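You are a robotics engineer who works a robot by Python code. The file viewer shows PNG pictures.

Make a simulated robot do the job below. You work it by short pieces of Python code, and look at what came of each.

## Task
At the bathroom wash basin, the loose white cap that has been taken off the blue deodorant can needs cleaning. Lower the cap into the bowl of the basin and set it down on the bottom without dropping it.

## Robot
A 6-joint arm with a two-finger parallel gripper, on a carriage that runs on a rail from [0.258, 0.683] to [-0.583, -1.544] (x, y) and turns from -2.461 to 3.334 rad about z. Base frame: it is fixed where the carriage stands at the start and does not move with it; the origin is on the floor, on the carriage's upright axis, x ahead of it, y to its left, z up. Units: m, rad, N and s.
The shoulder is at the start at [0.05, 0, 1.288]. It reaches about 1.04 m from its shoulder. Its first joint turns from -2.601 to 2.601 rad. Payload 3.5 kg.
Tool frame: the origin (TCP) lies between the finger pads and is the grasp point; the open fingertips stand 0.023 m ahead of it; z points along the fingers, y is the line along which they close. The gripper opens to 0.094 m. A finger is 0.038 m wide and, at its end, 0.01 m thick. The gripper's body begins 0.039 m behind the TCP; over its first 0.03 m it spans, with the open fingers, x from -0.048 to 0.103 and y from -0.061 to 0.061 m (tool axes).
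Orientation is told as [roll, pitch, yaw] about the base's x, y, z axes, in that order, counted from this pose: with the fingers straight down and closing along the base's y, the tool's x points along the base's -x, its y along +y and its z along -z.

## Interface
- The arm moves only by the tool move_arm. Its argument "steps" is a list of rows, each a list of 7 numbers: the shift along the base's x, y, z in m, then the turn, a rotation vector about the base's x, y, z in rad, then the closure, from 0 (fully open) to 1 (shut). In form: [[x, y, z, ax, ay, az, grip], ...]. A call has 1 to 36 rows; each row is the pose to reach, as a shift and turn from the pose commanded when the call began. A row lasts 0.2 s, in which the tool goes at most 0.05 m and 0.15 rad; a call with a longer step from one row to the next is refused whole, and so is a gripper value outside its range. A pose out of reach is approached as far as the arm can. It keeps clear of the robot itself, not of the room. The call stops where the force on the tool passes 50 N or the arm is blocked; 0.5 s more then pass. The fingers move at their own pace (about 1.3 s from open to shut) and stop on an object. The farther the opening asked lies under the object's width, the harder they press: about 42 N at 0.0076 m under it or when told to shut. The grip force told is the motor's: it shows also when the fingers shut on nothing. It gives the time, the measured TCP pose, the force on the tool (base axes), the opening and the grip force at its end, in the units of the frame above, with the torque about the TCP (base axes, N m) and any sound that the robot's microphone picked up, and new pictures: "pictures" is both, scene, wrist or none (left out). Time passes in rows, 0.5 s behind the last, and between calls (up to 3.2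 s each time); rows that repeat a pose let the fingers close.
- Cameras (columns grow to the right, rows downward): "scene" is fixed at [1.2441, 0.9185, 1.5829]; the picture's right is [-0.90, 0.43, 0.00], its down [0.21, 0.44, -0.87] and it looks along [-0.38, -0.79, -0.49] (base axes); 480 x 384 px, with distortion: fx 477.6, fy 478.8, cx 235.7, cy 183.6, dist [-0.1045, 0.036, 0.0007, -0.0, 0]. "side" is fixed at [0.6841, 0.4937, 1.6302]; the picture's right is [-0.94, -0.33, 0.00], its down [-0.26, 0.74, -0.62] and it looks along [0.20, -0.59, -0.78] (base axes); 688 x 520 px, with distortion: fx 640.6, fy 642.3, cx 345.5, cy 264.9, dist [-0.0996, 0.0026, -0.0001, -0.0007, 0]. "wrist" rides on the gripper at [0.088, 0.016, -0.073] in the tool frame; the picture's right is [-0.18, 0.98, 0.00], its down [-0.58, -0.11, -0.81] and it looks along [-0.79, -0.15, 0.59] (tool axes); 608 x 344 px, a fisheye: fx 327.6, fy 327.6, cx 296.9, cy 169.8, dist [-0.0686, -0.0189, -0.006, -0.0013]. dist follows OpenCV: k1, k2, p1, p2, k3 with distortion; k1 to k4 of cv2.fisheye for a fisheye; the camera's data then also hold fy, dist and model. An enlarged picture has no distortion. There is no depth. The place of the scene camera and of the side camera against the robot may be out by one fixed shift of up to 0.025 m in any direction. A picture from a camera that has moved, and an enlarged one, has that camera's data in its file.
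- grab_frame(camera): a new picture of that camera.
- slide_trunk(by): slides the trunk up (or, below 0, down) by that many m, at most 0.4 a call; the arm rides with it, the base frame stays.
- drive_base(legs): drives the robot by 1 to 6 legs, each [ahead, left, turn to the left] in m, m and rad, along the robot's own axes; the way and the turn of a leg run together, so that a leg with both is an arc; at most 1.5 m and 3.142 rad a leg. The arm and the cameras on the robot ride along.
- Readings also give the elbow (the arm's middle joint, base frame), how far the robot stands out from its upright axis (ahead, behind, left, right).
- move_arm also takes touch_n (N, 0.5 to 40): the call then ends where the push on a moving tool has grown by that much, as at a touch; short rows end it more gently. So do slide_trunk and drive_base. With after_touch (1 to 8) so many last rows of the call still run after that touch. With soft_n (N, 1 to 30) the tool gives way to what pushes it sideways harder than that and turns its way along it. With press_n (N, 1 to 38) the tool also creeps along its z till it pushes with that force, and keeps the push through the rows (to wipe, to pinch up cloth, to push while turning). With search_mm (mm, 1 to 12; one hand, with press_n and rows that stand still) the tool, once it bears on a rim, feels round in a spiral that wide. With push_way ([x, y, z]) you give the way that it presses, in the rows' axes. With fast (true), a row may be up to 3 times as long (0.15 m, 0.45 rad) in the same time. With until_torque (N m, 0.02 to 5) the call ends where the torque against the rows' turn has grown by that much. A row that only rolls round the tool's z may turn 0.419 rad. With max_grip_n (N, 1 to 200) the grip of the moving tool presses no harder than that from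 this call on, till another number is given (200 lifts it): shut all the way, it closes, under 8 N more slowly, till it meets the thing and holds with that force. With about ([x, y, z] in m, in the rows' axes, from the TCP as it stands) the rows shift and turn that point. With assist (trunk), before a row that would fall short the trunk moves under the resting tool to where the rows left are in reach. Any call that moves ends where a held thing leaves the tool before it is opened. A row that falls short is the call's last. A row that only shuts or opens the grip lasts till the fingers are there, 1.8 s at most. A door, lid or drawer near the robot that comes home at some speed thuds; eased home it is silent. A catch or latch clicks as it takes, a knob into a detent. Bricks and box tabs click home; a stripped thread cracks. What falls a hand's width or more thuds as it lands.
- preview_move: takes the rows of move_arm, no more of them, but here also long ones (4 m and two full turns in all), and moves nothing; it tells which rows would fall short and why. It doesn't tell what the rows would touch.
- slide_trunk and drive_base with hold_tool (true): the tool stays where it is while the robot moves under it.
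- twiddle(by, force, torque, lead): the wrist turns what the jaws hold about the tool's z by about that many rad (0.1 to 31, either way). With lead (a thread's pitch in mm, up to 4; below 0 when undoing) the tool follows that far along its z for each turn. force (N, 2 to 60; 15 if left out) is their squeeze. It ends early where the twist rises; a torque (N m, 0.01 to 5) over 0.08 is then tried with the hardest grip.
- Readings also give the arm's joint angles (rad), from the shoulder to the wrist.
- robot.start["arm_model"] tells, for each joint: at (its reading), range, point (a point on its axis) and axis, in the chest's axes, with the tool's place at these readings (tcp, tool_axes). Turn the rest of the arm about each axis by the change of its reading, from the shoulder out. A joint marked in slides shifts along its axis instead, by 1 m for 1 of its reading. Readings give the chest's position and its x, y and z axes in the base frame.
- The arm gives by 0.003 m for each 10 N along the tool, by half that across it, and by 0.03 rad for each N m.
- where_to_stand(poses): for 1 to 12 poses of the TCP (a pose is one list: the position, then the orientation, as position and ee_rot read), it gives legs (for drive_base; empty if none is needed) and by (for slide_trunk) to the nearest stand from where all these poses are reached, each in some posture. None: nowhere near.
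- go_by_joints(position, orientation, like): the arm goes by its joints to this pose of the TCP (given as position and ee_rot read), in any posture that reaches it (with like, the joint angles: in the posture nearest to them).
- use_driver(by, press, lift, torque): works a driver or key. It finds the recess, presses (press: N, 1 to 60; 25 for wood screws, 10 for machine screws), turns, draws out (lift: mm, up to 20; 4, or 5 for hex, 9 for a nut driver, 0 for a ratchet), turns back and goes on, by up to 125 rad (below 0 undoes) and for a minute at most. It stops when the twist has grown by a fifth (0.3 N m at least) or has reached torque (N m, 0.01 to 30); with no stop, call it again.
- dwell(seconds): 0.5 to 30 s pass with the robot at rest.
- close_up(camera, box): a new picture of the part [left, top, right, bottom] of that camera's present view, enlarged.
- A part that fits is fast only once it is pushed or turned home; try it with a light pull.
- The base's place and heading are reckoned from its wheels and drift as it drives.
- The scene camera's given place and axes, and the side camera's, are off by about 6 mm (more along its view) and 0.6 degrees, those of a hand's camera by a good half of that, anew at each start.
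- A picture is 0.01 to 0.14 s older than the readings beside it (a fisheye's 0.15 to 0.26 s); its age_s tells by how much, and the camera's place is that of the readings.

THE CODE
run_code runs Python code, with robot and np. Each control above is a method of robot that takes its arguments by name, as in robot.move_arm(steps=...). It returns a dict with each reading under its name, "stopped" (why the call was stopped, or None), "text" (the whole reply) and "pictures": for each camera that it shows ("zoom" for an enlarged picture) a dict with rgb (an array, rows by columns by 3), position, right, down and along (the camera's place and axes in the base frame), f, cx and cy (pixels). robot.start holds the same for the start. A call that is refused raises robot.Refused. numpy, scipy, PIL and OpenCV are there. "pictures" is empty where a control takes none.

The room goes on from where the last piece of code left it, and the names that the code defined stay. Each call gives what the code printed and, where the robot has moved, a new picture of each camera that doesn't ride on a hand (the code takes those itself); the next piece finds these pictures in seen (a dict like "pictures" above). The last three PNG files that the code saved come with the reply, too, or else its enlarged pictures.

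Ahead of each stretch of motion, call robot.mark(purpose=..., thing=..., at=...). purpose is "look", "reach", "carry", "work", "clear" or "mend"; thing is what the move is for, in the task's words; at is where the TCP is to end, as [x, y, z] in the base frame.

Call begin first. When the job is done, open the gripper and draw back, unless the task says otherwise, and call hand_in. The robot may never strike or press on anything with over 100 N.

Request:
begin()

```text
The code runs in /workdir/runs/start0.
time: 0.0
position: [0.758, 0.0525, 1.1162]
ee_rot: [0.0, 0.0, 0.001]
ft_force: [-1.1, -0.5, 0.3]
moment: [0.0, -0.01, 0.02]
width: 0.0938
grasp_force: 0.1
joint angles: [-0.073, 0.0, 0.138, 0.173, 0.0, -1.571, 0.073]
elbow: [0.659, 0.0441, 1.2888]
trunk travel left (down, up): [-0.813, 0.157]
robot x, y, heading: [-0.001, -0.0026, 0.003]
stands out: [0.806, 0.771, 0.922, 1.783]
chest position: [0.0007, -0.0002, 1.2874]
chest axes: [[1.0, 0.0, 0.0], [0.0, 1.0, 0.0], [0.0, 0.0, 1.0]]
at 0 s; pictures: scene, side
```

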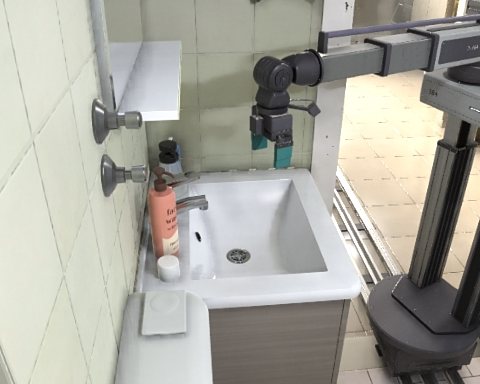

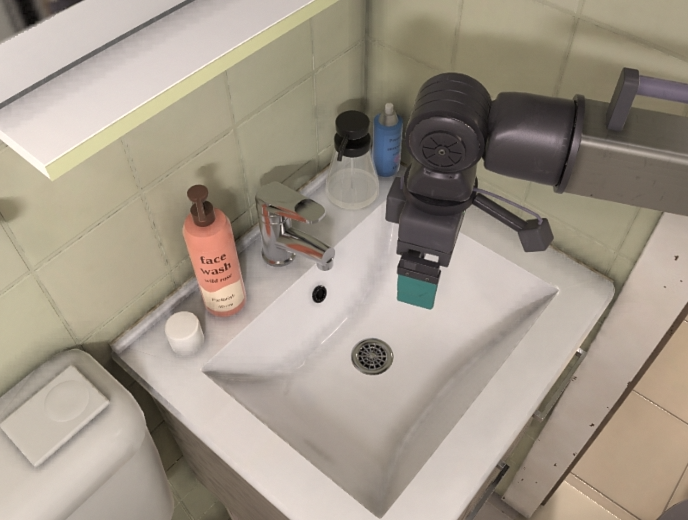

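```python
import numpy as np, cv2
from PIL import Image
print(robot.start.keys())
print(robot.start['arm_model'])
for c,p in robot.start['pictures'].items():
    print(c,{k:v for k,v in p.items() if k!='rgb'})
z1=robot.close_up(camera='side',box=[130,270,245,385])
z2=robot.close_up(camera='scene',box=[128,228,208,308])
w=robot.grab_frame(camera='wrist')
for r in (z1,z2,w):
    for c,p in r['pictures'].items():
        print(c,{k:v for k,v in p.items() if k!='rgb'},p['rgb'].shape)
Image.fromarray(z1['pictures']['zoom']['rgb']).save('a.png')
Image.fromarray(z2['pictures']['zoom']['rgb']).save('b.png')
Image.fromarray(w['pictures']['wrist']['rgb']).save('c.png')
```

```text
dict_keys(['stopped', 'text', 'time', 'position', 'ee_rot', 'ft_force', 'moment', 'width', 'grasp_force', 'joint angles', 'elbow', 'trunk travel left (down, up)', 'robot x, y, heading', 'stands out', 'chest position', 'chest axes', 'pictures', 'arm_model'])
{'at': [-0.07313, 0.0, 0.13788, 0.17209, 0.0, -1.5708, 0.07313], 'range': [[-2.56563, 2.56563], [0.0, 0.0], [0.0, 0.24435], [0.0, 0.24435], [-2.86234, 2.86234], [-2.00713, 2.00713], [-3.00197, 3.00197]], 'point': [[0.05, 0.0, -0.11], [0.05, 0.0, 0.0], [0.4668, 0.0305, 0.0], [0.6583, 0.0445, 0.0], [0.6583, 0.0445, 0.0], [0.758, 0.0518, 0.0], [0.758, 0.0518, -0.065]], 'axis': [[0.0, 0.0, -1.0], [0.0, 0.0, 0.0], [0.9973, 0.073, 0.0], [0.9973, 0.073, 0.0], [0.9973, 0.073, 0.0], [0.073, -0.9973, 0.0001], [0.0, 0.0, -1.0]], 'slides': [False, False, True, True, False, False, False], 'tcp': [0.758, 0.0518, -0.172], 'tool_axes': [[-1.0, 0.0, 0.0], [0.0, 1.0, 0.0], [0.0, 0.0, -1.0]]}
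scene {'position': array([1.2441, 0.9185, 1.5829]), 'right': array([-0.9005,  0.4349,  0.    ]), 'down': array([ 0.2124,  0.4399, -0.8726]), 'along': array([-0.3794, -0.7857, -0.4885]), 'f': 477.6, 'cx': 235.7, 'cy': 183.6, 'fy': 478.8, 'dist': array([-0.1045,  0.036 ,  0.0007, -0.    ,  0.    ]), 'model': 'radial', 'age_s': 0.046}
wrist {'position': array([0.6701, 0.067 , 1.1887]), 'right': array([1.832e-01, 9.831e-01, 9.000e-04]), 'down': array([ 0.5822, -0.1093,  0.8057]), 'along': array([ 0.7921, -0.1472, -0.5924]), 'f': 327.6, 'cx': 296.9, 'cy': 169.8, 'fy': 327.6, 'dist': array([-0.0686, -0.0189, -0.006 , -0.0013]), 'model': 'fisheye', 'age_s': 0.245}
side {'position': array([0.6841, 0.4937, 1.6302]), 'right': array([-0.9446, -0.3283,  0.    ]), 'down': array([-0.2569,  0.7393, -0.6224]), 'along': array([ 0.2043, -0.5879, -0.7827]), 'f': 640.6, 'cx': 345.5, 'cy': 264.9, 'fy': 642.3, 'dist': array([-0.0996,  0.0026, -0.0001, -0.0007,  0.    ]), 'model': 'radial', 'age_s': 0.067}
zoom {'position': array([0.6841, 0.4937, 1.6302]), 'right': array([-0.9446, -0.3283,  0.    ]), 'down': array([-0.2569,  0.7393, -0.6224]), 'along': array([ 0.2043, -0.5879, -0.7827]), 'f': 2837.5, 'cx': 1051.2, 'cy': -22.6, 'age_s': 0.067} (516, 688, 3)
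zoom {'position': array([1.2441, 0.9185, 1.5829]), 'right': array([-0.9005,  0.4349,  0.    ]), 'down': array([ 0.2124,  0.4399, -0.8726]), 'along': array([-0.3794, -0.7857, -0.4885]), 'f': 2259.8, 'cx': 563.3, 'cy': -209.9, 'age_s': 0.046} (384, 480, 3)
wrist {'position': array([0.6701, 0.067 , 1.1887]), 'right': array([1.832e-01, 9.831e-01, 9.000e-04]), 'down': array([ 0.5822, -0.1093,  0.8057]), 'along': array([ 0.7921, -0.1472, -0.5924]), 'f': 327.6, 'cx': 296.9, 'cy': 169.8, 'fy': 327.6, 'dist': array([-0.0686, -0.0189, -0.006 , -0.0013]), 'model': 'fisheye', 'age_s': 0.245} (344, 608, 3)
at 0 s; pictures: a.png, b.png, c.png
```

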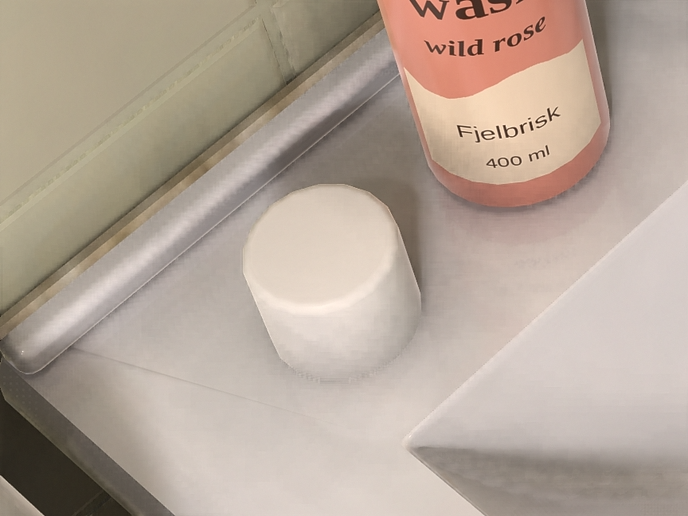

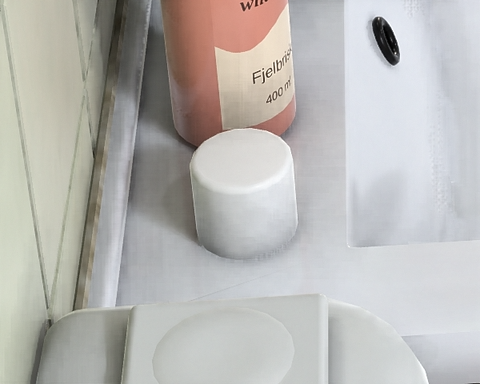

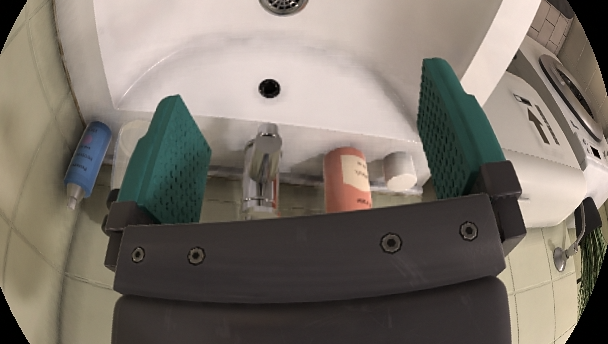

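```python
def ray(p,u,v):
    if 'dist' in p:
        K=np.array([[p['f'],0,p['cx']],[0,p['fy'],p['cy']],[0,0,1.]])
        pt=np.array([[[u,v]]],float)
        if p['model']=='fisheye': x,y=cv2.fisheye.undistortPoints(pt,K,np.array(p['dist'],float))[0,0]
        else: x,y=cv2.undistortPoints(pt,K,np.array(p['dist'],float))[0,0]
    else:
        x=(u-p['cx'])/p['f']; y=(v-p['cy'])/p['f']
    d=np.array(p['along'])+x*np.array(p['right'])+y*np.array(p['down'])
    return np.array(p['position'],float),d/np.linalg.norm(d)
def proj(p,X):
    X=np.atleast_2d(X)-p['position']
    C=np.c_[X@p['right'],X@p['down'],X@p['along']]
    if 'dist' in p:
        K=np.array([[p['f'],0,p['cx']],[0,p['fy'],p['cy']],[0,0,1.]])
        if p['model']=='fisheye': return cv2.fisheye.projectPoints(C[None],np.zeros(3),np.zeros(3),K,np.array(p['dist'],float))[0].reshape(-1,2)
        return cv2.projectPoints(C,np.zeros(3),np.zeros(3),K,np.array(p['dist'],float))[0].reshape(-1,2)
    return np.c_[C[:,0]/C[:,2]*p['f']+p['cx'],C[:,1]/C[:,2]*p['f']+p['cy']]
def tri(*rs):
    A=np.zeros((3,3));b=np.zeros(3)
    for o,d in rs:
        M=np.eye(3)-np.outer(d,d);A+=M;b+=M@o
    X=np.linalg.solve(A,b)
    return X.round(4),[round(float(np.linalg.norm(np.cross(X-o,d))),4) for o,d in rs]
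def onz(r,z):
    o,d=r; return (o+d*(z-o[2])/d[2]).round(4)
P=robot.start['pictures'];SC=P['scene'];SI=P['side'];W0=w['pictures']['wrist']
Z1=z1['pictures']['zoom'];Z2=z2['pictures']['zoom']
print('cap top',tri(ray(Z1,320,247),ray(Z2,242,159)), tri(ray(Z1,320,247),ray(Z2,242,159),ray(W0,401,183)))
print('corner',tri(ray(Z1,406,444),ray(Z2,348,247)))
print('drain',tri(ray(SI,372,356),ray(SC,238,256)),tri(ray(SI,372,356),ray(SC,238,256),ray(W0,284,-2)))
print('overflow',tri(ray(SI,319,294),ray(SC,198,237)),tri(ray(SI,319,294),ray(SC,198,237),ray(W0,270,88)))
print('corner near front',tri(ray(SI,381,517),ray(SC,328,271)))
print('corner far front',tri(ray(SI,559,290),ray(SC,292,179)))
print('pump',tri(ray(SI,198,193),ray(SC,158,171)))
print('spout',tri(ray(SI,325,264),ray(SC,204,207)))
z3=robot.close_up(camera='side',box=[190,200,570,520])
z4=robot.close_up(camera='scene',box=[130,150,370,330])
z5=robot.close_up(camera='scene',box=[70,20,340,236])
Image.fromarray(z3['pictures']['zoom']['rgb']).save('a.png')
Image.fromarray(z4['pictures']['zoom']['rgb']).resize((960,768),Image.LANCZOS).save('b.png')
Image.fromarray(z5['pictures']['zoom']['rgb']).resize((960,768),Image.LANCZOS).save('c.png')
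```

```text
cap top (array([1.0267, 0.1431, 0.9509]), [0.0012, 0.0012]) (array([1.0282, 0.1425, 0.9545]), [0.0046, 0.0022, 0.0066])
corner (array([0.9908, 0.1749, 0.9119]), [0.0011, 0.0011])
drain (array([0.8056, 0.0253, 0.809 ]), [0.0005, 0.0005]) (array([0.8112, 0.0282, 0.8173]), [0.0072, 0.0045, 0.0109])
overflow (array([ 0.9005, -0.0106,  0.8756]), [0.001, 0.001]) (array([ 0.9029, -0.0071,  0.8826]), [0.005, 0.0025, 0.0063])
corner near front (array([0.7163, 0.2803, 0.9176]), [0.0022, 0.0022])
corner far front (array([ 0.5758, -0.092 ,  0.9252]), [0.001, 0.001])
pump (array([1.0086, 0.0667, 1.1232]), [0.0031, 0.0031])
spout (array([8.848e-01, 6.000e-04, 9.663e-01]), [0.0018, 0.0018])
at 0 s; pictures: a.png, b.png, c.png
```

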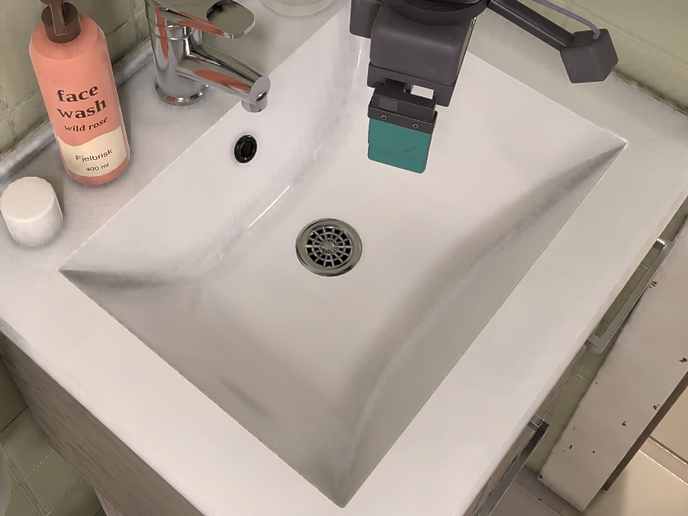

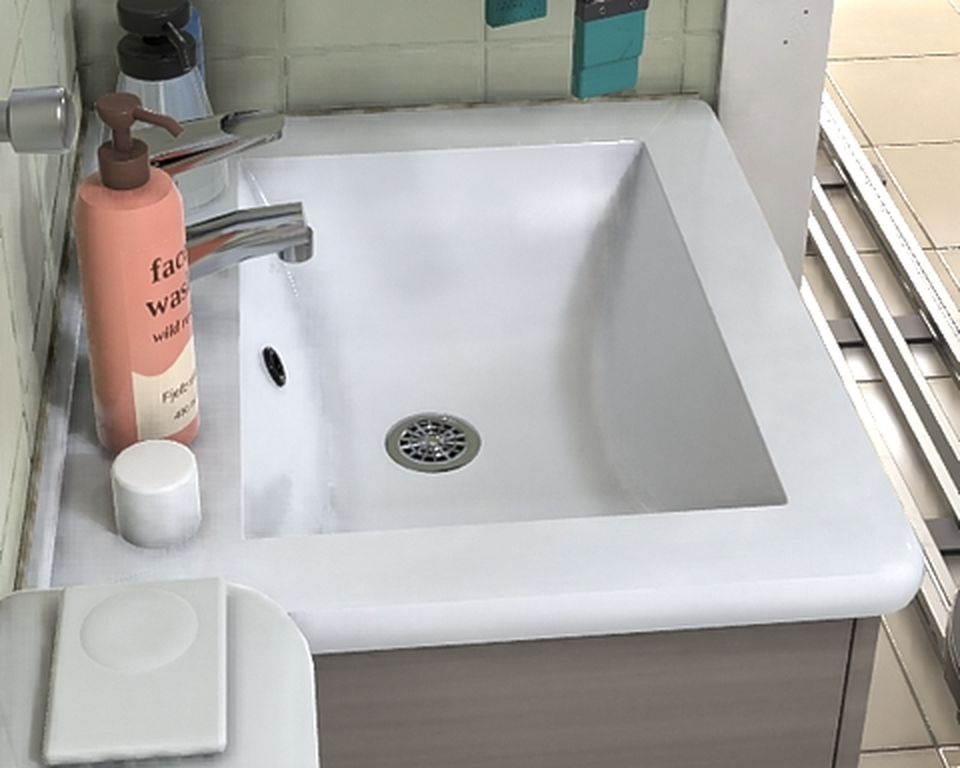

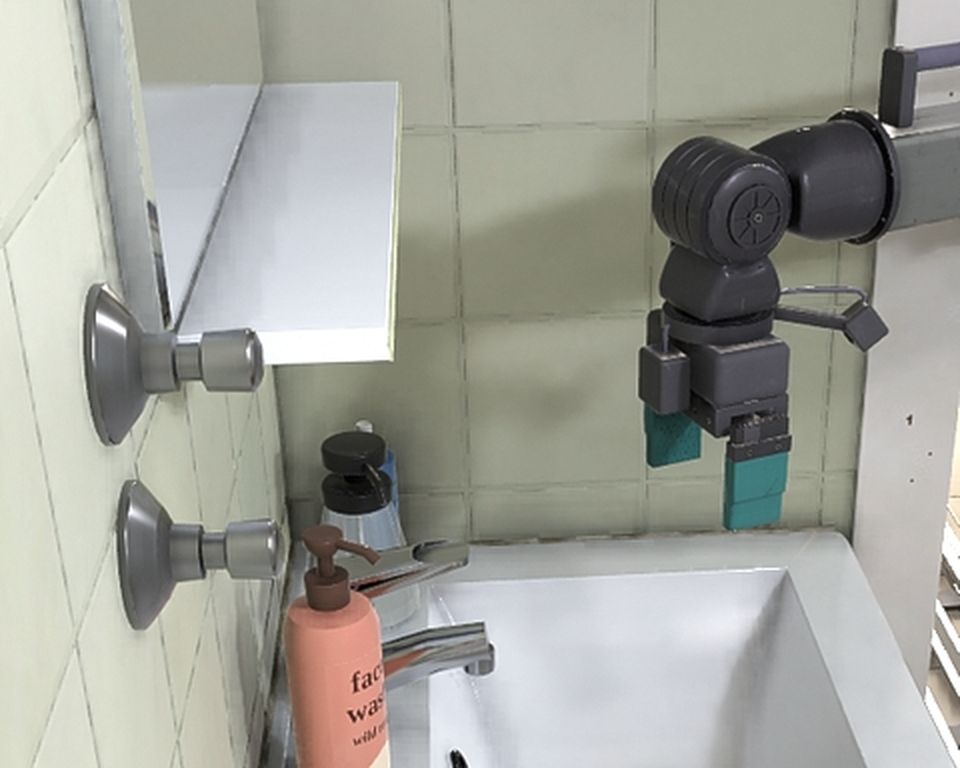

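```python
g1=robot.close_up(camera='side',box=[360,200,480,320])['pictures']['zoom']
g2=robot.close_up(camera='scene',box=[235,95,325,175])['pictures']['zoom']
g3=robot.close_up(camera='side',box=[350,55,688,320])['pictures']['zoom']
def show(p,name,pts=None,scale=2,lines=None):
    im=cv2.resize(p['rgb'],None,fx=scale,fy=scale,interpolation=cv2.INTER_CUBIC).copy()
    if pts is not None:
        for u,v in proj(p,np.array(pts,float)):
            cv2.circle(im,(int(round((u+.5)*scale-.5)),int(round((v+.5)*scale-.5))),2,(255,0,0),-1)
    if lines is not None:
        for L in lines:
            q=((proj(p,np.array(L,float))+.5)*scale-.5).round().astype(np.int32)
            cv2.polylines(im,[q],False,(255,255,0),1,cv2.LINE_AA)
    Image.fromarray(im).save(name)
T=np.array(robot.start['position'])
pts=[T+[sx*.019,sy*y,-.023] for sx in(-1,1) for sy in(-1,1) for y in(.047,.057)]+[T,T+[0,0,.172]]
show(g1,'a.png',pts);show(g2,'b.png',pts);show(g3,'c.png',pts)
```

```text
at 0 s; pictures: a.png, b.png, c.png
```

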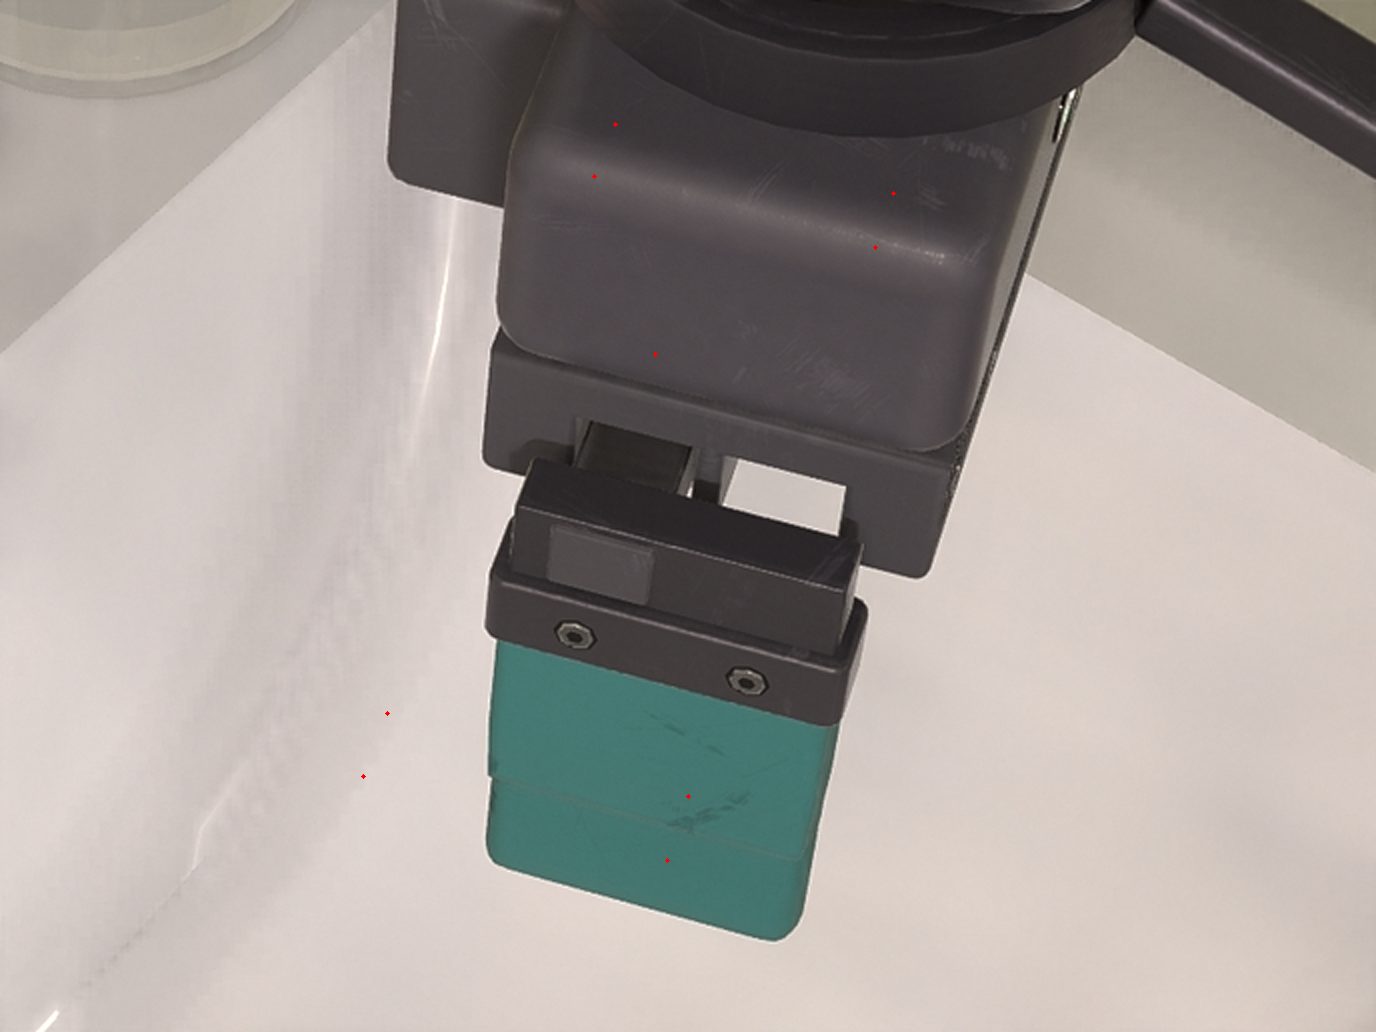

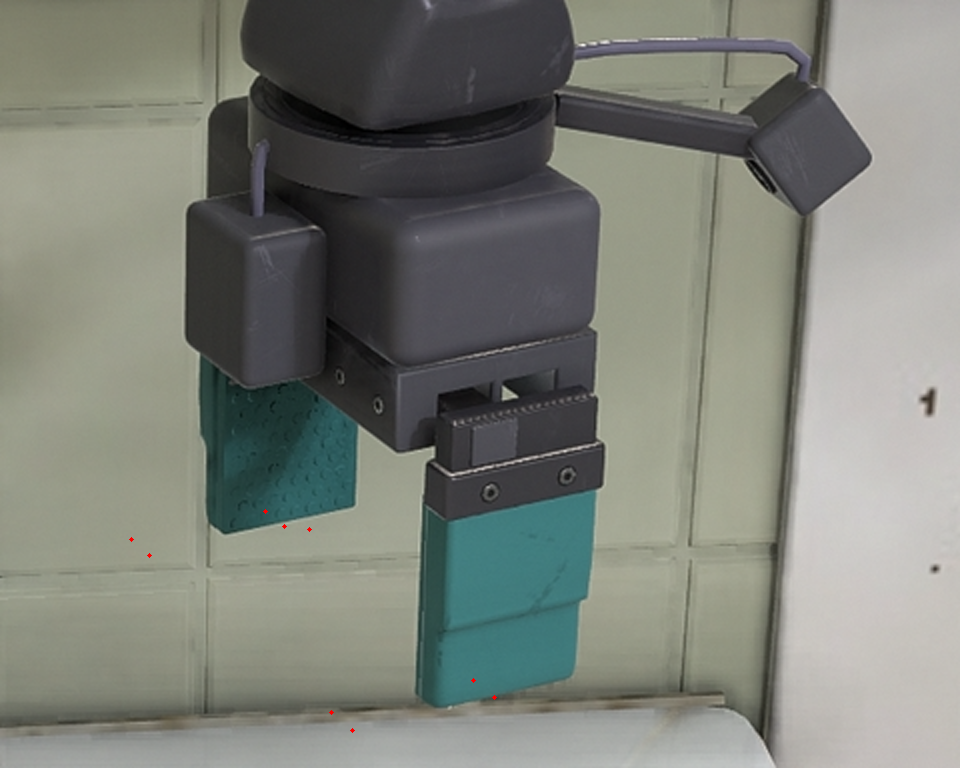

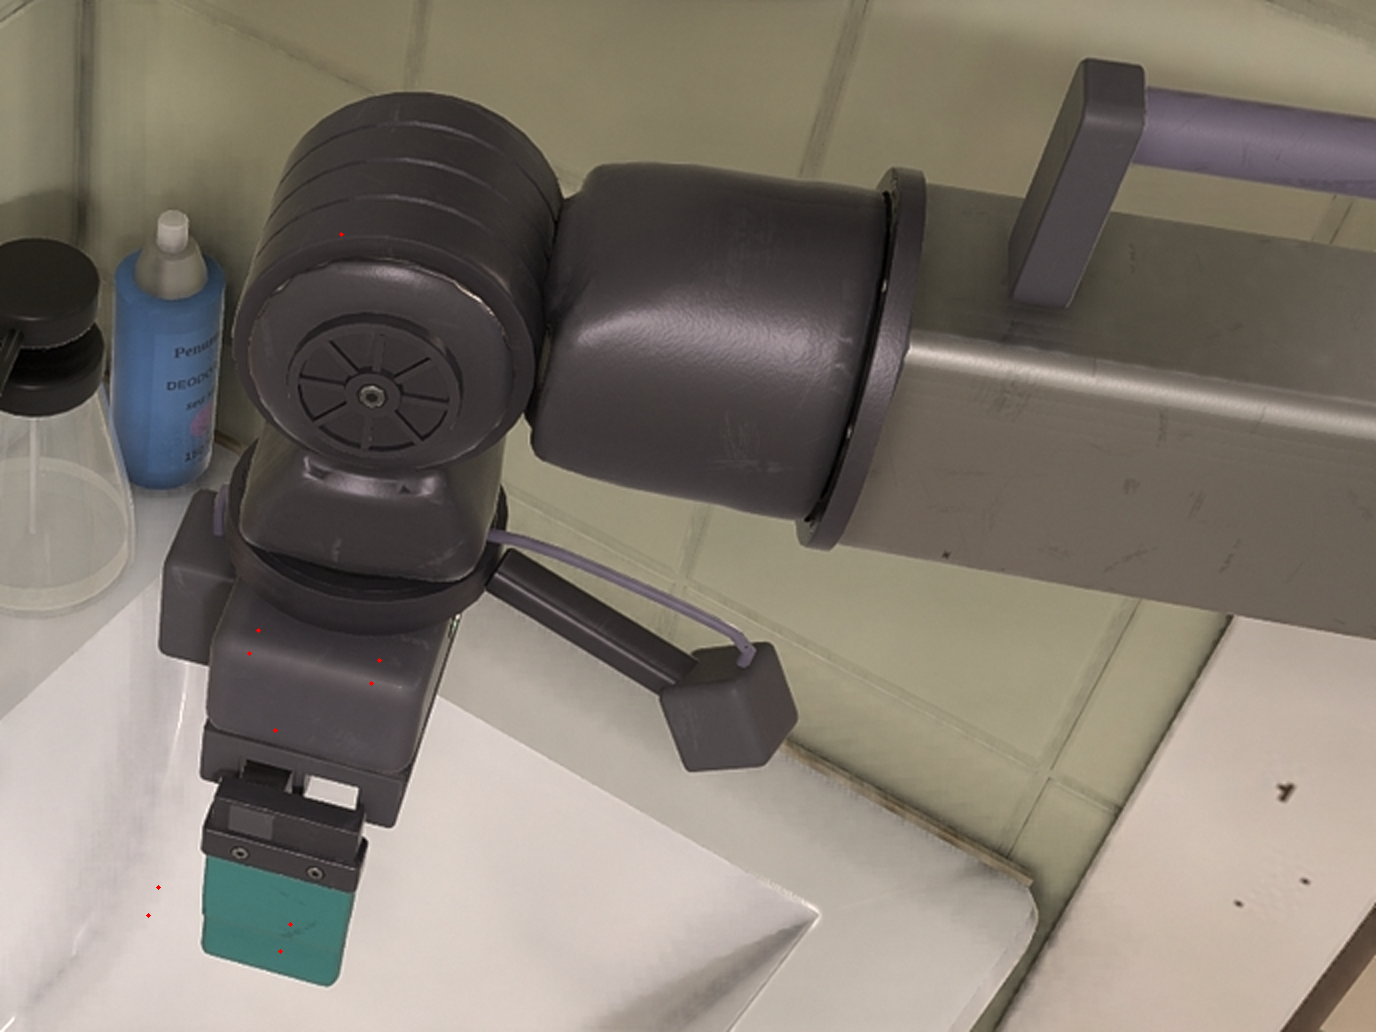

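```python
h=lambda u,v:((u+.5)/2-.5,(v+.5)/2-.5)
a=tri(ray(g1,*h(483,862)),ray(g2,*h(436,710)));b=tri(ray(g1,*h(795,947)),ray(g2,*h(575,677)))
print(a,T+[.019,.057,-.023]-a[0]);print(b,T+[-.019,.057,-.023]-b[0])
s1=tri(ray(g1,*h(575,635)),ray(g2,*h(490,492)));s2=tri(ray(g1,*h(746,682)),ray(g2,*h(568,475)))
print(s1,s2)
Z5=z5['pictures']['zoom'];Z4=z4['pictures']['zoom'];Z3=z3['pictures']['zoom']
off=((T+[.019,.057,-.023]-a[0])+(T+[-.019,.057,-.023]-b[0]))/2
print('off',off)
print('hub',tri(ray(g3,*h(372,396)),ray(Z5,*h(758,217)))[0]+off-T)
print('screws',s1[0]+off-T,s2[0]+off-T)
print('rail corners',tri(ray(g1,*h(484,466)),ray(g2,*h(398,452)))[0]+off-T)
n=np.array([.9355,-.3533,0]);t=np.array([.3533,.9355,0])
def nt(X): X=np.array(X); return np.round([X@n,X@t,X[2]],4)
for name,r in dict(cap=tri(ray(Z1,320,247),ray(Z2,242,159)),corner=tri(ray(Z1,406,444),ray(Z2,348,247)),drain=tri(ray(Z3,328,246),ray(Z4,*h(433,441))),
   nf=tri(ray(Z3,342,507),ray(Z4,*h(788,503))),ff=tri(ray(Z3,628,143),ray(Z4,*h(642,140))),pump=tri(ray(SI,198,192),ray(Z4,*h(119,101))),
   spout=tri(ray(Z3,254,104),ray(Z4,*h(296,256))),shelf_top=tri(ray(SI,47,165),ray(Z5,*h(390,328))),shelf_bot=tri(ray(SI,53,181),ray(Z5,*h(390,360))),
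   over=tri(ray(Z3,245,149),ray(Z4,*h(274,366))),btn=tri(ray(SI,72,366),ray(Z4,*h(62,587))),btn2=tri(ray(SI,109,401),ray(Z4,*h(221,577))),
   ).items(): print(name,(r[0]+off).round(4),nt(r[0]+off),r[1])
zr=0.912
for name,r in dict(wall1=ray(Z1,0,330),wall2=ray(Z1,380,15),lip1=ray(Z1,45,372),lip2=ray(Z1,398,75),wallS=ray(Z2,75,305),wallS2=ray(Z2,120,20),lipS=ray(Z2,115,305),botL=ray(Z2,174,125),botR=ray(Z2,297,120),botF=ray(Z1,530,208),capF=ray(Z1,360,378),capFs=ray(Z2,247,260)).items(): print(name,nt(onz(r,zr)+off))
```

```text
(array([0.7597, 0.1193, 1.0982]), [0.0012, 0.0012]) [ 0.0173 -0.0098 -0.005 ]
(array([0.7218, 0.1187, 1.0979]), [0.0013, 0.0013]) [ 0.0172 -0.0092 -0.0047]
(array([0.7512, 0.125 , 1.1535]), [0.0016, 0.0016]) (array([0.7316, 0.1259, 1.1543]), [0.0015, 0.0015])
off [ 0.01725 -0.0095  -0.00485]
hub [-0.00105  0.0418   0.17145]
screws [0.01045 0.063   0.03245] [-0.00915  0.0639   0.03325]
rail corners [0.02575 0.0481  0.03895]
cap [1.044  0.1336 0.946 ] [0.9294 0.4938 0.946 ] [0.0012, 0.0012]
corner [1.008  0.1654 0.9071] [0.8846 0.5109 0.9071] [0.0011, 0.0011]
drain [0.8228 0.0176 0.8075] [0.7636 0.3072 0.8075] [0.0002, 0.0002]
nf [0.7344 0.2723 0.9145] [0.5909 0.5142 0.9145] [0.0017, 0.0017]
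ff [ 0.5921 -0.1046  0.9182] [0.5909 0.1114 0.9182] [0.0018, 0.0018]
pump [1.024  0.0593 1.1231] [0.937  0.4173 1.1231] [0.0035, 0.0035]
spout [ 0.9028 -0.0097  0.957 ] [0.848  0.3099 0.957 ] [0.0018, 0.0018]
shelf_top [1.0302 0.2244 1.3068] [0.8845 0.5739 1.3068] [0.0036, 0.0036]
shelf_bot [1.031  0.225  1.2912] [0.8851 0.5748 1.2912] [0.0042, 0.0042]
over [ 0.9174 -0.0191  0.8728] [0.865  0.3063 0.8728] [0.0015, 0.0015]
btn [1.1228 0.2444 0.9812] [0.9641 0.6253 0.9812] [0.0023, 0.0023]
btn2 [1.0554 0.2696 0.9824] [0.8921 0.6251 0.9824] [0.0009, 0.0009]
wall1 [1.0036 0.5623 0.9072]
wall2 [1.006  0.4118 0.9072]
lip1 [0.9818 0.5628 0.9072]
lip2 [0.9837 0.4242 0.9072]
wallS [1.003  0.5372 0.9072]
wallS2 [1.0012 0.3233 0.9072]
lipS [0.9859 0.5388 0.9072]
botL [0.9681 0.4139 0.9072]
botR [0.9094 0.4153 0.9072]
botF [0.9151 0.4325 0.9072]
capF [0.9099 0.5054 0.9072]
capFs [0.93   0.5146 0.9072]
at 0 s; pictures: none, as the robot has not moved
```

```python
k1=robot.close_up(camera='wrist',box=[90,0,500,230])['pictures']['zoom']
k2=robot.close_up(camera='side',box=[0,300,290,520])['pictures']['zoom']
k3=robot.close_up(camera='wrist',box=[310,125,440,215])['pictures']['zoom']
show(k1,'a.png');show(k2,'b.png');show(k3,'c.png')
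for p in (k1,k2,k3): print({k:v for k,v in p.items() if k!='rgb'},p['rgb'].shape)
```

```text
{'position': array([0.6701, 0.067 , 1.1887]), 'right': array([1.832e-01, 9.831e-01, 9.000e-04]), 'down': array([ 0.5822, -0.1093,  0.8057]), 'along': array([ 0.7921, -0.1472, -0.5924]), 'f': 333.2, 'cx': 308.6, 'cy': 392.6, 'age_s': 0.245} (608, 608, 3)
{'position': array([0.6841, 0.4937, 1.6302]), 'right': array([-0.9446, -0.3283,  0.    ]), 'down': array([-0.2569,  0.7393, -0.6224]), 'along': array([ 0.2043, -0.5879, -0.7827]), 'f': 1423.5, 'cx': 808.5, 'cy': -78.0, 'age_s': 0.067} (516, 688, 3)
{'position': array([0.6701, 0.067 , 1.1887]), 'right': array([1.832e-01, 9.831e-01, 9.000e-04]), 'down': array([ 0.5822, -0.1093,  0.8057]), 'along': array([ 0.7921, -0.1472, -0.5924]), 'f': 1385.8, 'cx': -55.9, 'cy': 302.9, 'age_s': 0.245} (608, 608, 3)
at 0 s; pictures: a.png, b.png, c.png
```

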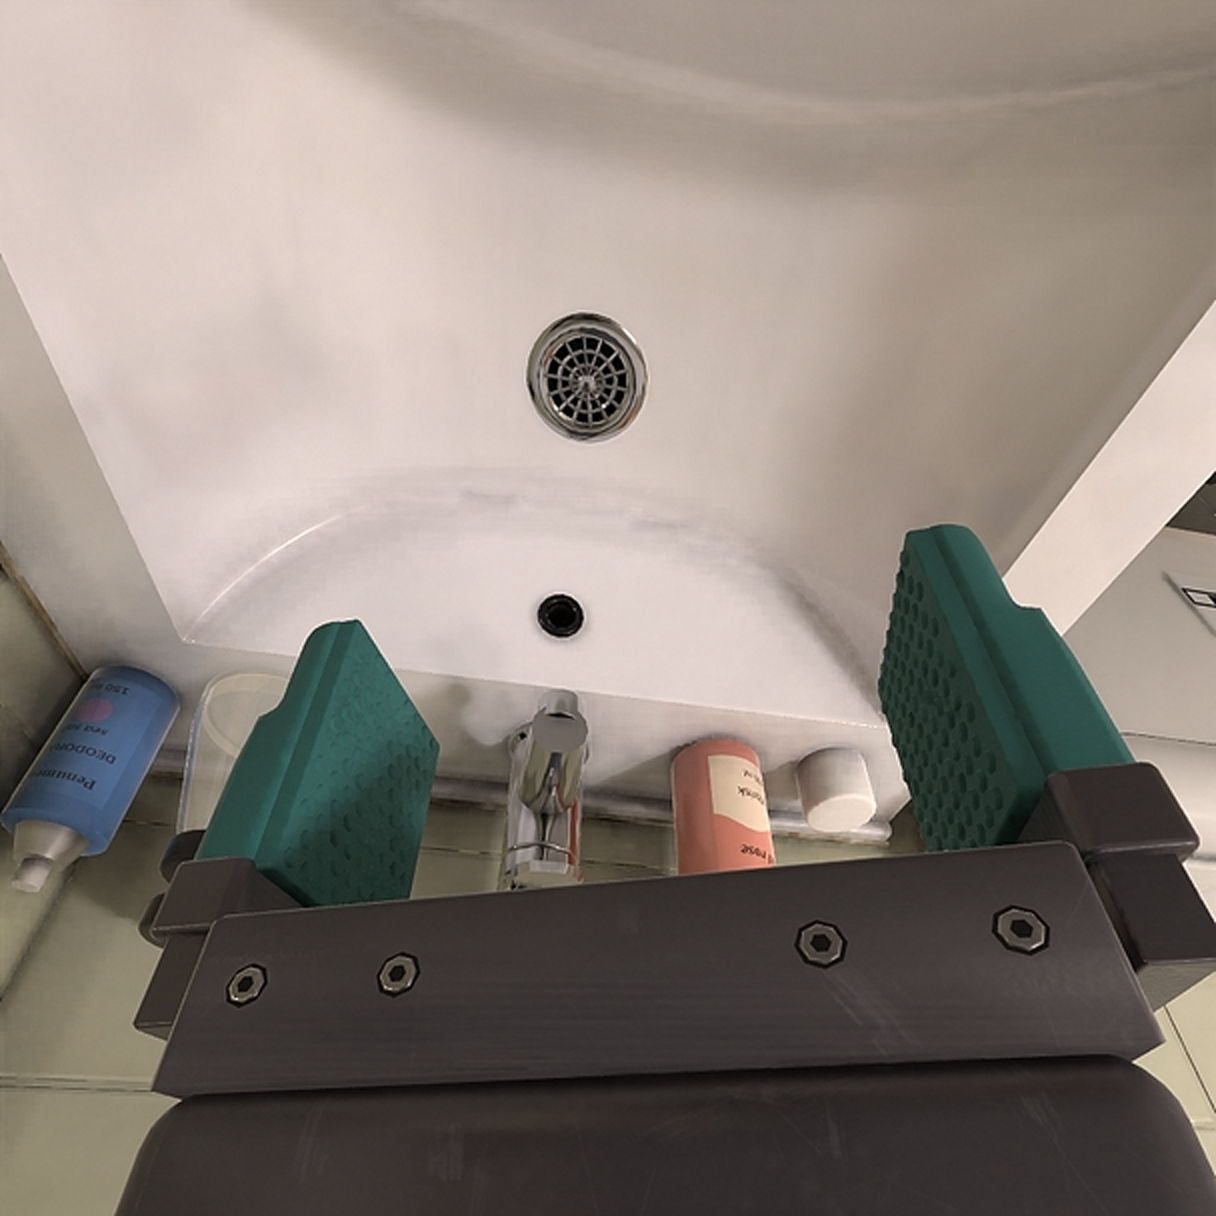

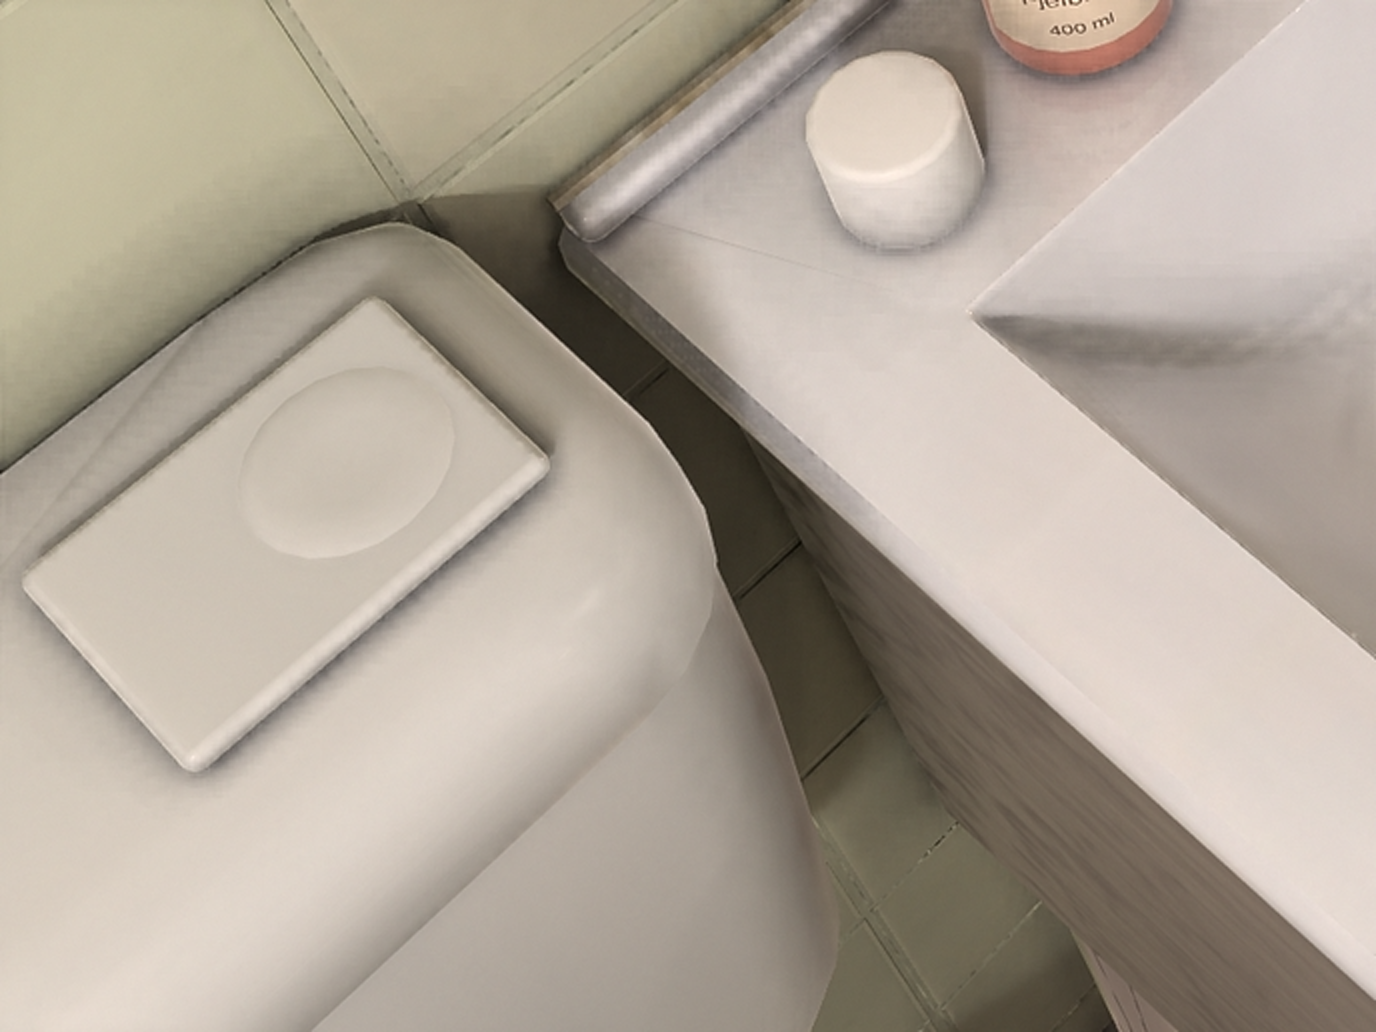

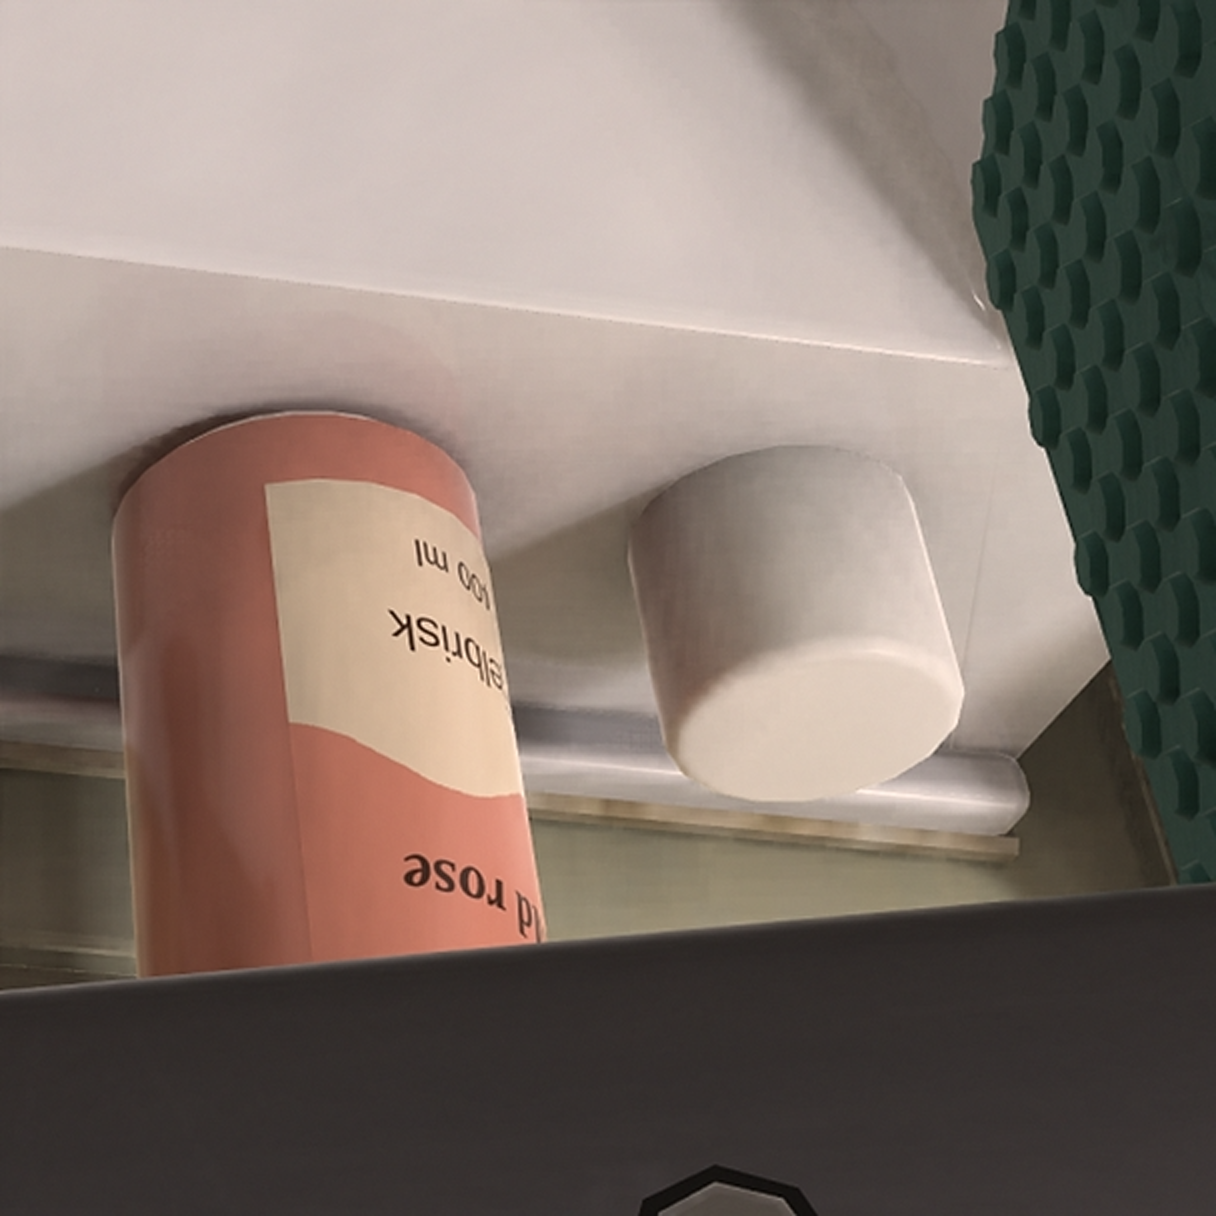

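```python
from scipy.optimize import least_squares
from scipy.spatial.transform import Rotation as Ro
def adj(p,d):
    q=dict(p);R=Ro.from_rotvec(d[3:6]).as_matrix()
    q['position']=np.array(p['position'])+d[:3]
    for k in('right','down','along'): q[k]=R@np.array(p[k])
    return q
# cam 0 side,1 scene,2 wrist
obs={'cap':[(0,Z1,320,247),(1,Z2,242,159),(2,k3,*h(816,722))],
'corner':[(0,Z1,406,444),(1,Z2,348,247),(2,k3,*h(1012,367))],
'drain':[(0,Z3,328.5,247),(1,Z4,*h(433,442)),(2,k1,*h(588,377))],
'over':[(0,Z3,245,149),(1,Z4,*h(274,366)),(2,k1,*h(561,615))],
'nf':[(0,Z3,342,507),(1,Z4,*h(788,503))],'ff':[(0,Z3,628,143),(1,Z4,*h(642,140))],
'fb':[(1,Z4,*h(240,158)),(2,k1,*h(184,641))],
'spout':[(0,Z3,254,105),(1,Z4,*h(296,257)),(2,k1,*h(559,704))],
'lipend':[(0,k2,*h(550,198)),(2,k3,*h(1018,853))],
's1':[(0,g1,*h(575,635)),(1,g2,*h(490,492))],'s2':[(0,g1,*h(746,682)),(1,g2,*h(568,475))],
'hub':[(0,g3,*h(372,396)),(1,Z5,*h(758,217))],
'shelf':[(0,SI,47,165),(1,Z5,*h(390,328))],
'btn':[(0,k2,*h(373,296)),(1,Z2,131,306)],'btn2':[(0,k2,*h(548,459)),(1,Z2,324,294)],
'F':[(0,Z1,461,131),(1,Z2,255,78),],
'fa':[(0,g1,*h(483,862)),(1,g2,*h(436,710))],'fb2':[(0,g1,*h(795,947)),(1,g2,*h(575,677)),(2,k1,*h(965,522))],
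'fc':[(1,g2,*h(222,534)),(2,k1,*h(440,742))],'fd':[(1,g2,*h(357,506)),(2,k1,*h(358,618))],'fe':[(2,k1,*h(906,529))]}
known={'fa':T+[.019,.057,-.023],'fb2':T+[-.019,.057,-.023],'fc':T+[.019,-.047,-.023],'fd':T+[-.019,-.047,-.023],'fe':T+[-.019,.047,-.023]}
names=[k for k in obs if k not in known]
X0=[tri(*[ray(p,u,v) for c,p,u,v in obs[k]])[0]+off for k in names]
def cams(x): return [np.r_[x[0:3]+x[18:21],x[3:6]],np.r_[x[6:9]+x[18:21],x[9:12]],x[12:18]]
def res(x,verbose=False):
    D=cams(x);r=[]
    for k in obs:
        X=known[k] if k in known else x[21+3*names.index(k):24+3*names.index(k)]
        rr=[]
        for c,p,u,v in obs[k]:
            o,d=ray(adj(p,D[c]),u,v); e=np.cross(X-o,d); r+=list(e/0.0008); rr.append(round(np.linalg.norm(e)*1000,1))
        if k=='hub': r+=[(X[2]-T[2]-.172)/.001,((X-T)@[.9973,.073,0])/.001]
        if verbose: print(k,X.round(4),nt(X),rr)
    r+=list(x[0:3]/.005)+list(x[3:6]/.008)+list(x[6:9]/.005)+list(x[9:12]/.008)+list(x[12:15]/.003)+list(x[15:18]/.005)+list(x[18:21]/.015)
    return np.array(r)
sol=least_squares(res,np.r_[np.zeros(18),off,np.ravel(X0)])
res(sol.x,True);D=cams(sol.x);print(np.round(D,4))
PT={k:sol.x[21+3*i:24+3*i] for i,k in enumerate(names)}
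```

```text
cap [1.046  0.141  0.9523] [0.9287 0.5014 0.9523] [np.float64(0.3), np.float64(0.2), np.float64(0.2)]
corner [1.0103 0.1736 0.9147] [0.8838 0.5193 0.9147] [np.float64(0.9), np.float64(0.4), np.float64(0.7)]
drain [0.8233 0.0207 0.8066] [0.7628 0.3103 0.8066] [np.float64(0.6), np.float64(0.2), np.float64(0.8)]
over [ 0.9193 -0.015   0.8753] [0.8652 0.3108 0.8753] [np.float64(0.2), np.float64(0.1), np.float64(0.2)]
nf [0.7343 0.2765 0.9157] [0.5892 0.5181 0.9157] [np.float64(0.3), np.float64(0.3)]
ff [ 0.5883 -0.1106  0.9122] [0.5894 0.1043 0.9122] [np.float64(0.4), np.float64(0.4)]
fb [ 0.8665 -0.2075  0.9165] [0.8839 0.112  0.9165] [np.float64(0.2), np.float64(0.2)]
spout [ 0.9049 -0.0068  0.9592] [0.849  0.3134 0.9592] [np.float64(0.8), np.float64(0.8), np.float64(1.6)]
lipend [1.1354 0.1875 0.9287] [0.9959 0.5765 0.9287] [np.float64(0.8), np.float64(0.8)]
s1 [0.7683 0.1152 1.1492] [0.678  0.3792 1.1492] [np.float64(0.1), np.float64(0.1)]
s2 [0.7483 0.1156 1.1495] [0.6592 0.3725 1.1495] [np.float64(0.1), np.float64(0.1)]
hub [0.7558 0.0908 1.2884] [0.6749 0.352  1.2884] [np.float64(0.4), np.float64(0.3)]
shelf [1.0328 0.2311 1.3139] [0.8845 0.5811 1.3139] [np.float64(0.0), np.float64(0.0)]
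btn [1.1249 0.2539 0.9914] [0.9627 0.635  0.9914] [np.float64(0.3), np.float64(0.3)]
btn2 [1.0568 0.2787 0.991 ] [0.8901 0.6341 0.991 ] [np.float64(0.1), np.float64(0.1)]
F [1.0236 0.0944 0.9581] [0.9242 0.4499 0.9581] [np.float64(0.2), np.float64(0.2)]
fa [0.777  0.1095 1.0932] [0.6882 0.377  1.0932] [np.float64(0.3), np.float64(0.7)]
fb2 [0.739  0.1095 1.0932] [0.6526 0.3635 1.0932] [np.float64(0.8), np.float64(0.1), np.float64(0.7)]
fc [0.777  0.0055 1.0932] [0.7249 0.2797 1.0932] [np.float64(0.4), np.float64(1.0)]
fd [0.739  0.0055 1.0932] [0.6894 0.2662 1.0932] [np.float64(0.2), np.float64(0.6)]
fe [0.739  0.0995 1.0932] [0.6562 0.3542 1.0932] [np.float64(0.5)]
[[ 0.0141 -0.0025  0.0115  0.0035 -0.0006  0.0044]
 [ 0.0142 -0.0106  0.0004  0.005  -0.0035  0.0005]
 [-0.0002 -0.0005 -0.0002 -0.0037 -0.0058 -0.001 ]]
at 0 s; pictures: none, as the robot has not moved
```

```python
def W(a,b,z): return a*n+b*t+np.array([0,0,z])
def circ(c,r,z): 
    a=np.linspace(0,2*np.pi,50);return np.c_[c[0]+r*np.cos(a),c[1]+r*np.sin(a),np.full(50,z)]
# fit vertical cylinders from silhouettes
def fitcyl(rs,x0):
    def f(x):
        out=[]
        for o,d in rs:
            e=d[:2]/np.linalg.norm(d[:2]);v=x[:2]-o[:2];out.append(abs(e[0]*v[1]-e[1]*v[0])-x[2])
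        return out
    s=least_squares(f,x0);return s.x.round(4),s.fun.round(4)
aZ1,aZ2,ak3,ak1,ak2,aZ3,aZ4=adj(Z1,D[0]),adj(Z2,D[1]),adj(k3,D[2]),adj(k1,D[2]),adj(k2,D[0]),adj(Z3,D[0]),adj(Z4,D[1])
bot=fitcyl([ray(aZ1,400,75),ray(aZ1,598,60),ray(aZ2,166,50),ray(aZ2,292,50),ray(ak3,*h(122,700)),ray(ak3,*h(512,700))],[1.03,.06,.03]);print('bottle',bot,nt([*bot[0][:2],0]))
cap=fitcyl([ray(aZ1,262,320),ray(aZ1,412,268),ray(aZ2,193,205),ray(aZ2,296,195),ray(ak3,*h(648,640)),ray(ak3,*h(935,580))],[1.046,.141,.02]);print('cap',cap,nt([*cap[0][:2],0]))
L=[circ(cap[0],cap[0][2],z) for z in(.9145,.952)]+[circ(bot[0],bot[0][2],z) for z in(.9145,)]
show(aZ1,'a.png',lines=L);show(ak3,'b.png',lines=L)
print('tank edge',[nt(onz(ray(ak2,*h(u,v)),.97)) for u,v in[(400,222),(450,245),(630,400),(700,500),(715,590),(680,680),(400,950)]])
# back wall plane through rim edge and overflow
sl=(0.8838-0.8652)/(0.9155-0.8753)
for u,v in[(200,615),(260,560),(340,512),(420,490),(490,488),(580,495),(660,512),(740,545),(800,590),(850,660)]:
    o,d=ray(ak1,*h(u,v));N=n-sl*np.array([0,0,1]);s=(W(.8838,0,.9155)-o)@N/(d@N);print('back crease',nt(o+s*d))
print('nozzle',nt(tri(ray(adj(SI,D[0]),201,217),ray(aZ4,*h(180,130)))[0]),'pump',nt(tri(ray(adj(SI,D[0]),198,192),ray(aZ4,*h(119,101)))[0]))
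print('camcorner',tri(ray(adj(g3,D[0]),*h(690,770)),ray(adj(g2,D[1]),*h(804,214)))[0]-T,tri(ray(adj(g3,D[0]),*h(765,765)),ray(adj(g2,D[1]),*h(871,160)))[0]-T)
print('sidebox',tri(ray(adj(g1,D[0]),*h(390,176)),ray(adj(g2,D[1]),*h(248,388)))[0]-T)
show(aZ3,'c.png',lines=[circ(W(.70,.312,0),.022,.81),circ(W(.755,.37,0),.022,.81),circ(PT['drain'],.031,.8066)])
```

```text
bottle (array([1.0262, 0.0653, 0.029 ]), array([-0.    , -0.0001, -0.0001, -0.    ,  0.0001,  0.0001])) [0.9369 0.4236 0.    ]
cap (array([1.0464, 0.1409, 0.0225]), array([ 0.0001,  0.0001,  0.0002,  0.0003, -0.0003, -0.0004])) [0.9291 0.5015 0.    ]
tank edge [array([0.9919, 0.6146, 0.97  ]), array([0.9755, 0.6102, 0.97  ]), array([0.9006, 0.6078, 0.97  ]), array([0.8642, 0.6139, 0.97  ]), array([0.8421, 0.6269, 0.97  ]), array([0.8303, 0.6473, 0.97  ]), array([0.8281, 0.7295, 0.97  ])]
back crease [0.8774 0.117  0.9017]
back crease [0.8619 0.1414 0.8683]
back crease [0.8466 0.1787 0.835 ]
back crease [0.8372 0.2208 0.8149]
back crease [0.8335 0.2608 0.8069]
back crease [0.8313 0.3151 0.8021]
back crease [0.8324 0.3659 0.8044]
back crease [0.8382 0.4187 0.8169]
back crease [0.8485 0.4595 0.8392]
back crease [0.8663 0.4937 0.8778]
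nozzle [0.9067 0.4462 1.1244] pump [0.937  0.4236 1.1289]
camcorner [-0.0922  0.0295  0.0698] [-0.108   0.0323  0.0814]
sidebox [0.0473 0.0157 0.0471]
at 0 s; pictures: a.png, b.png, c.png
```

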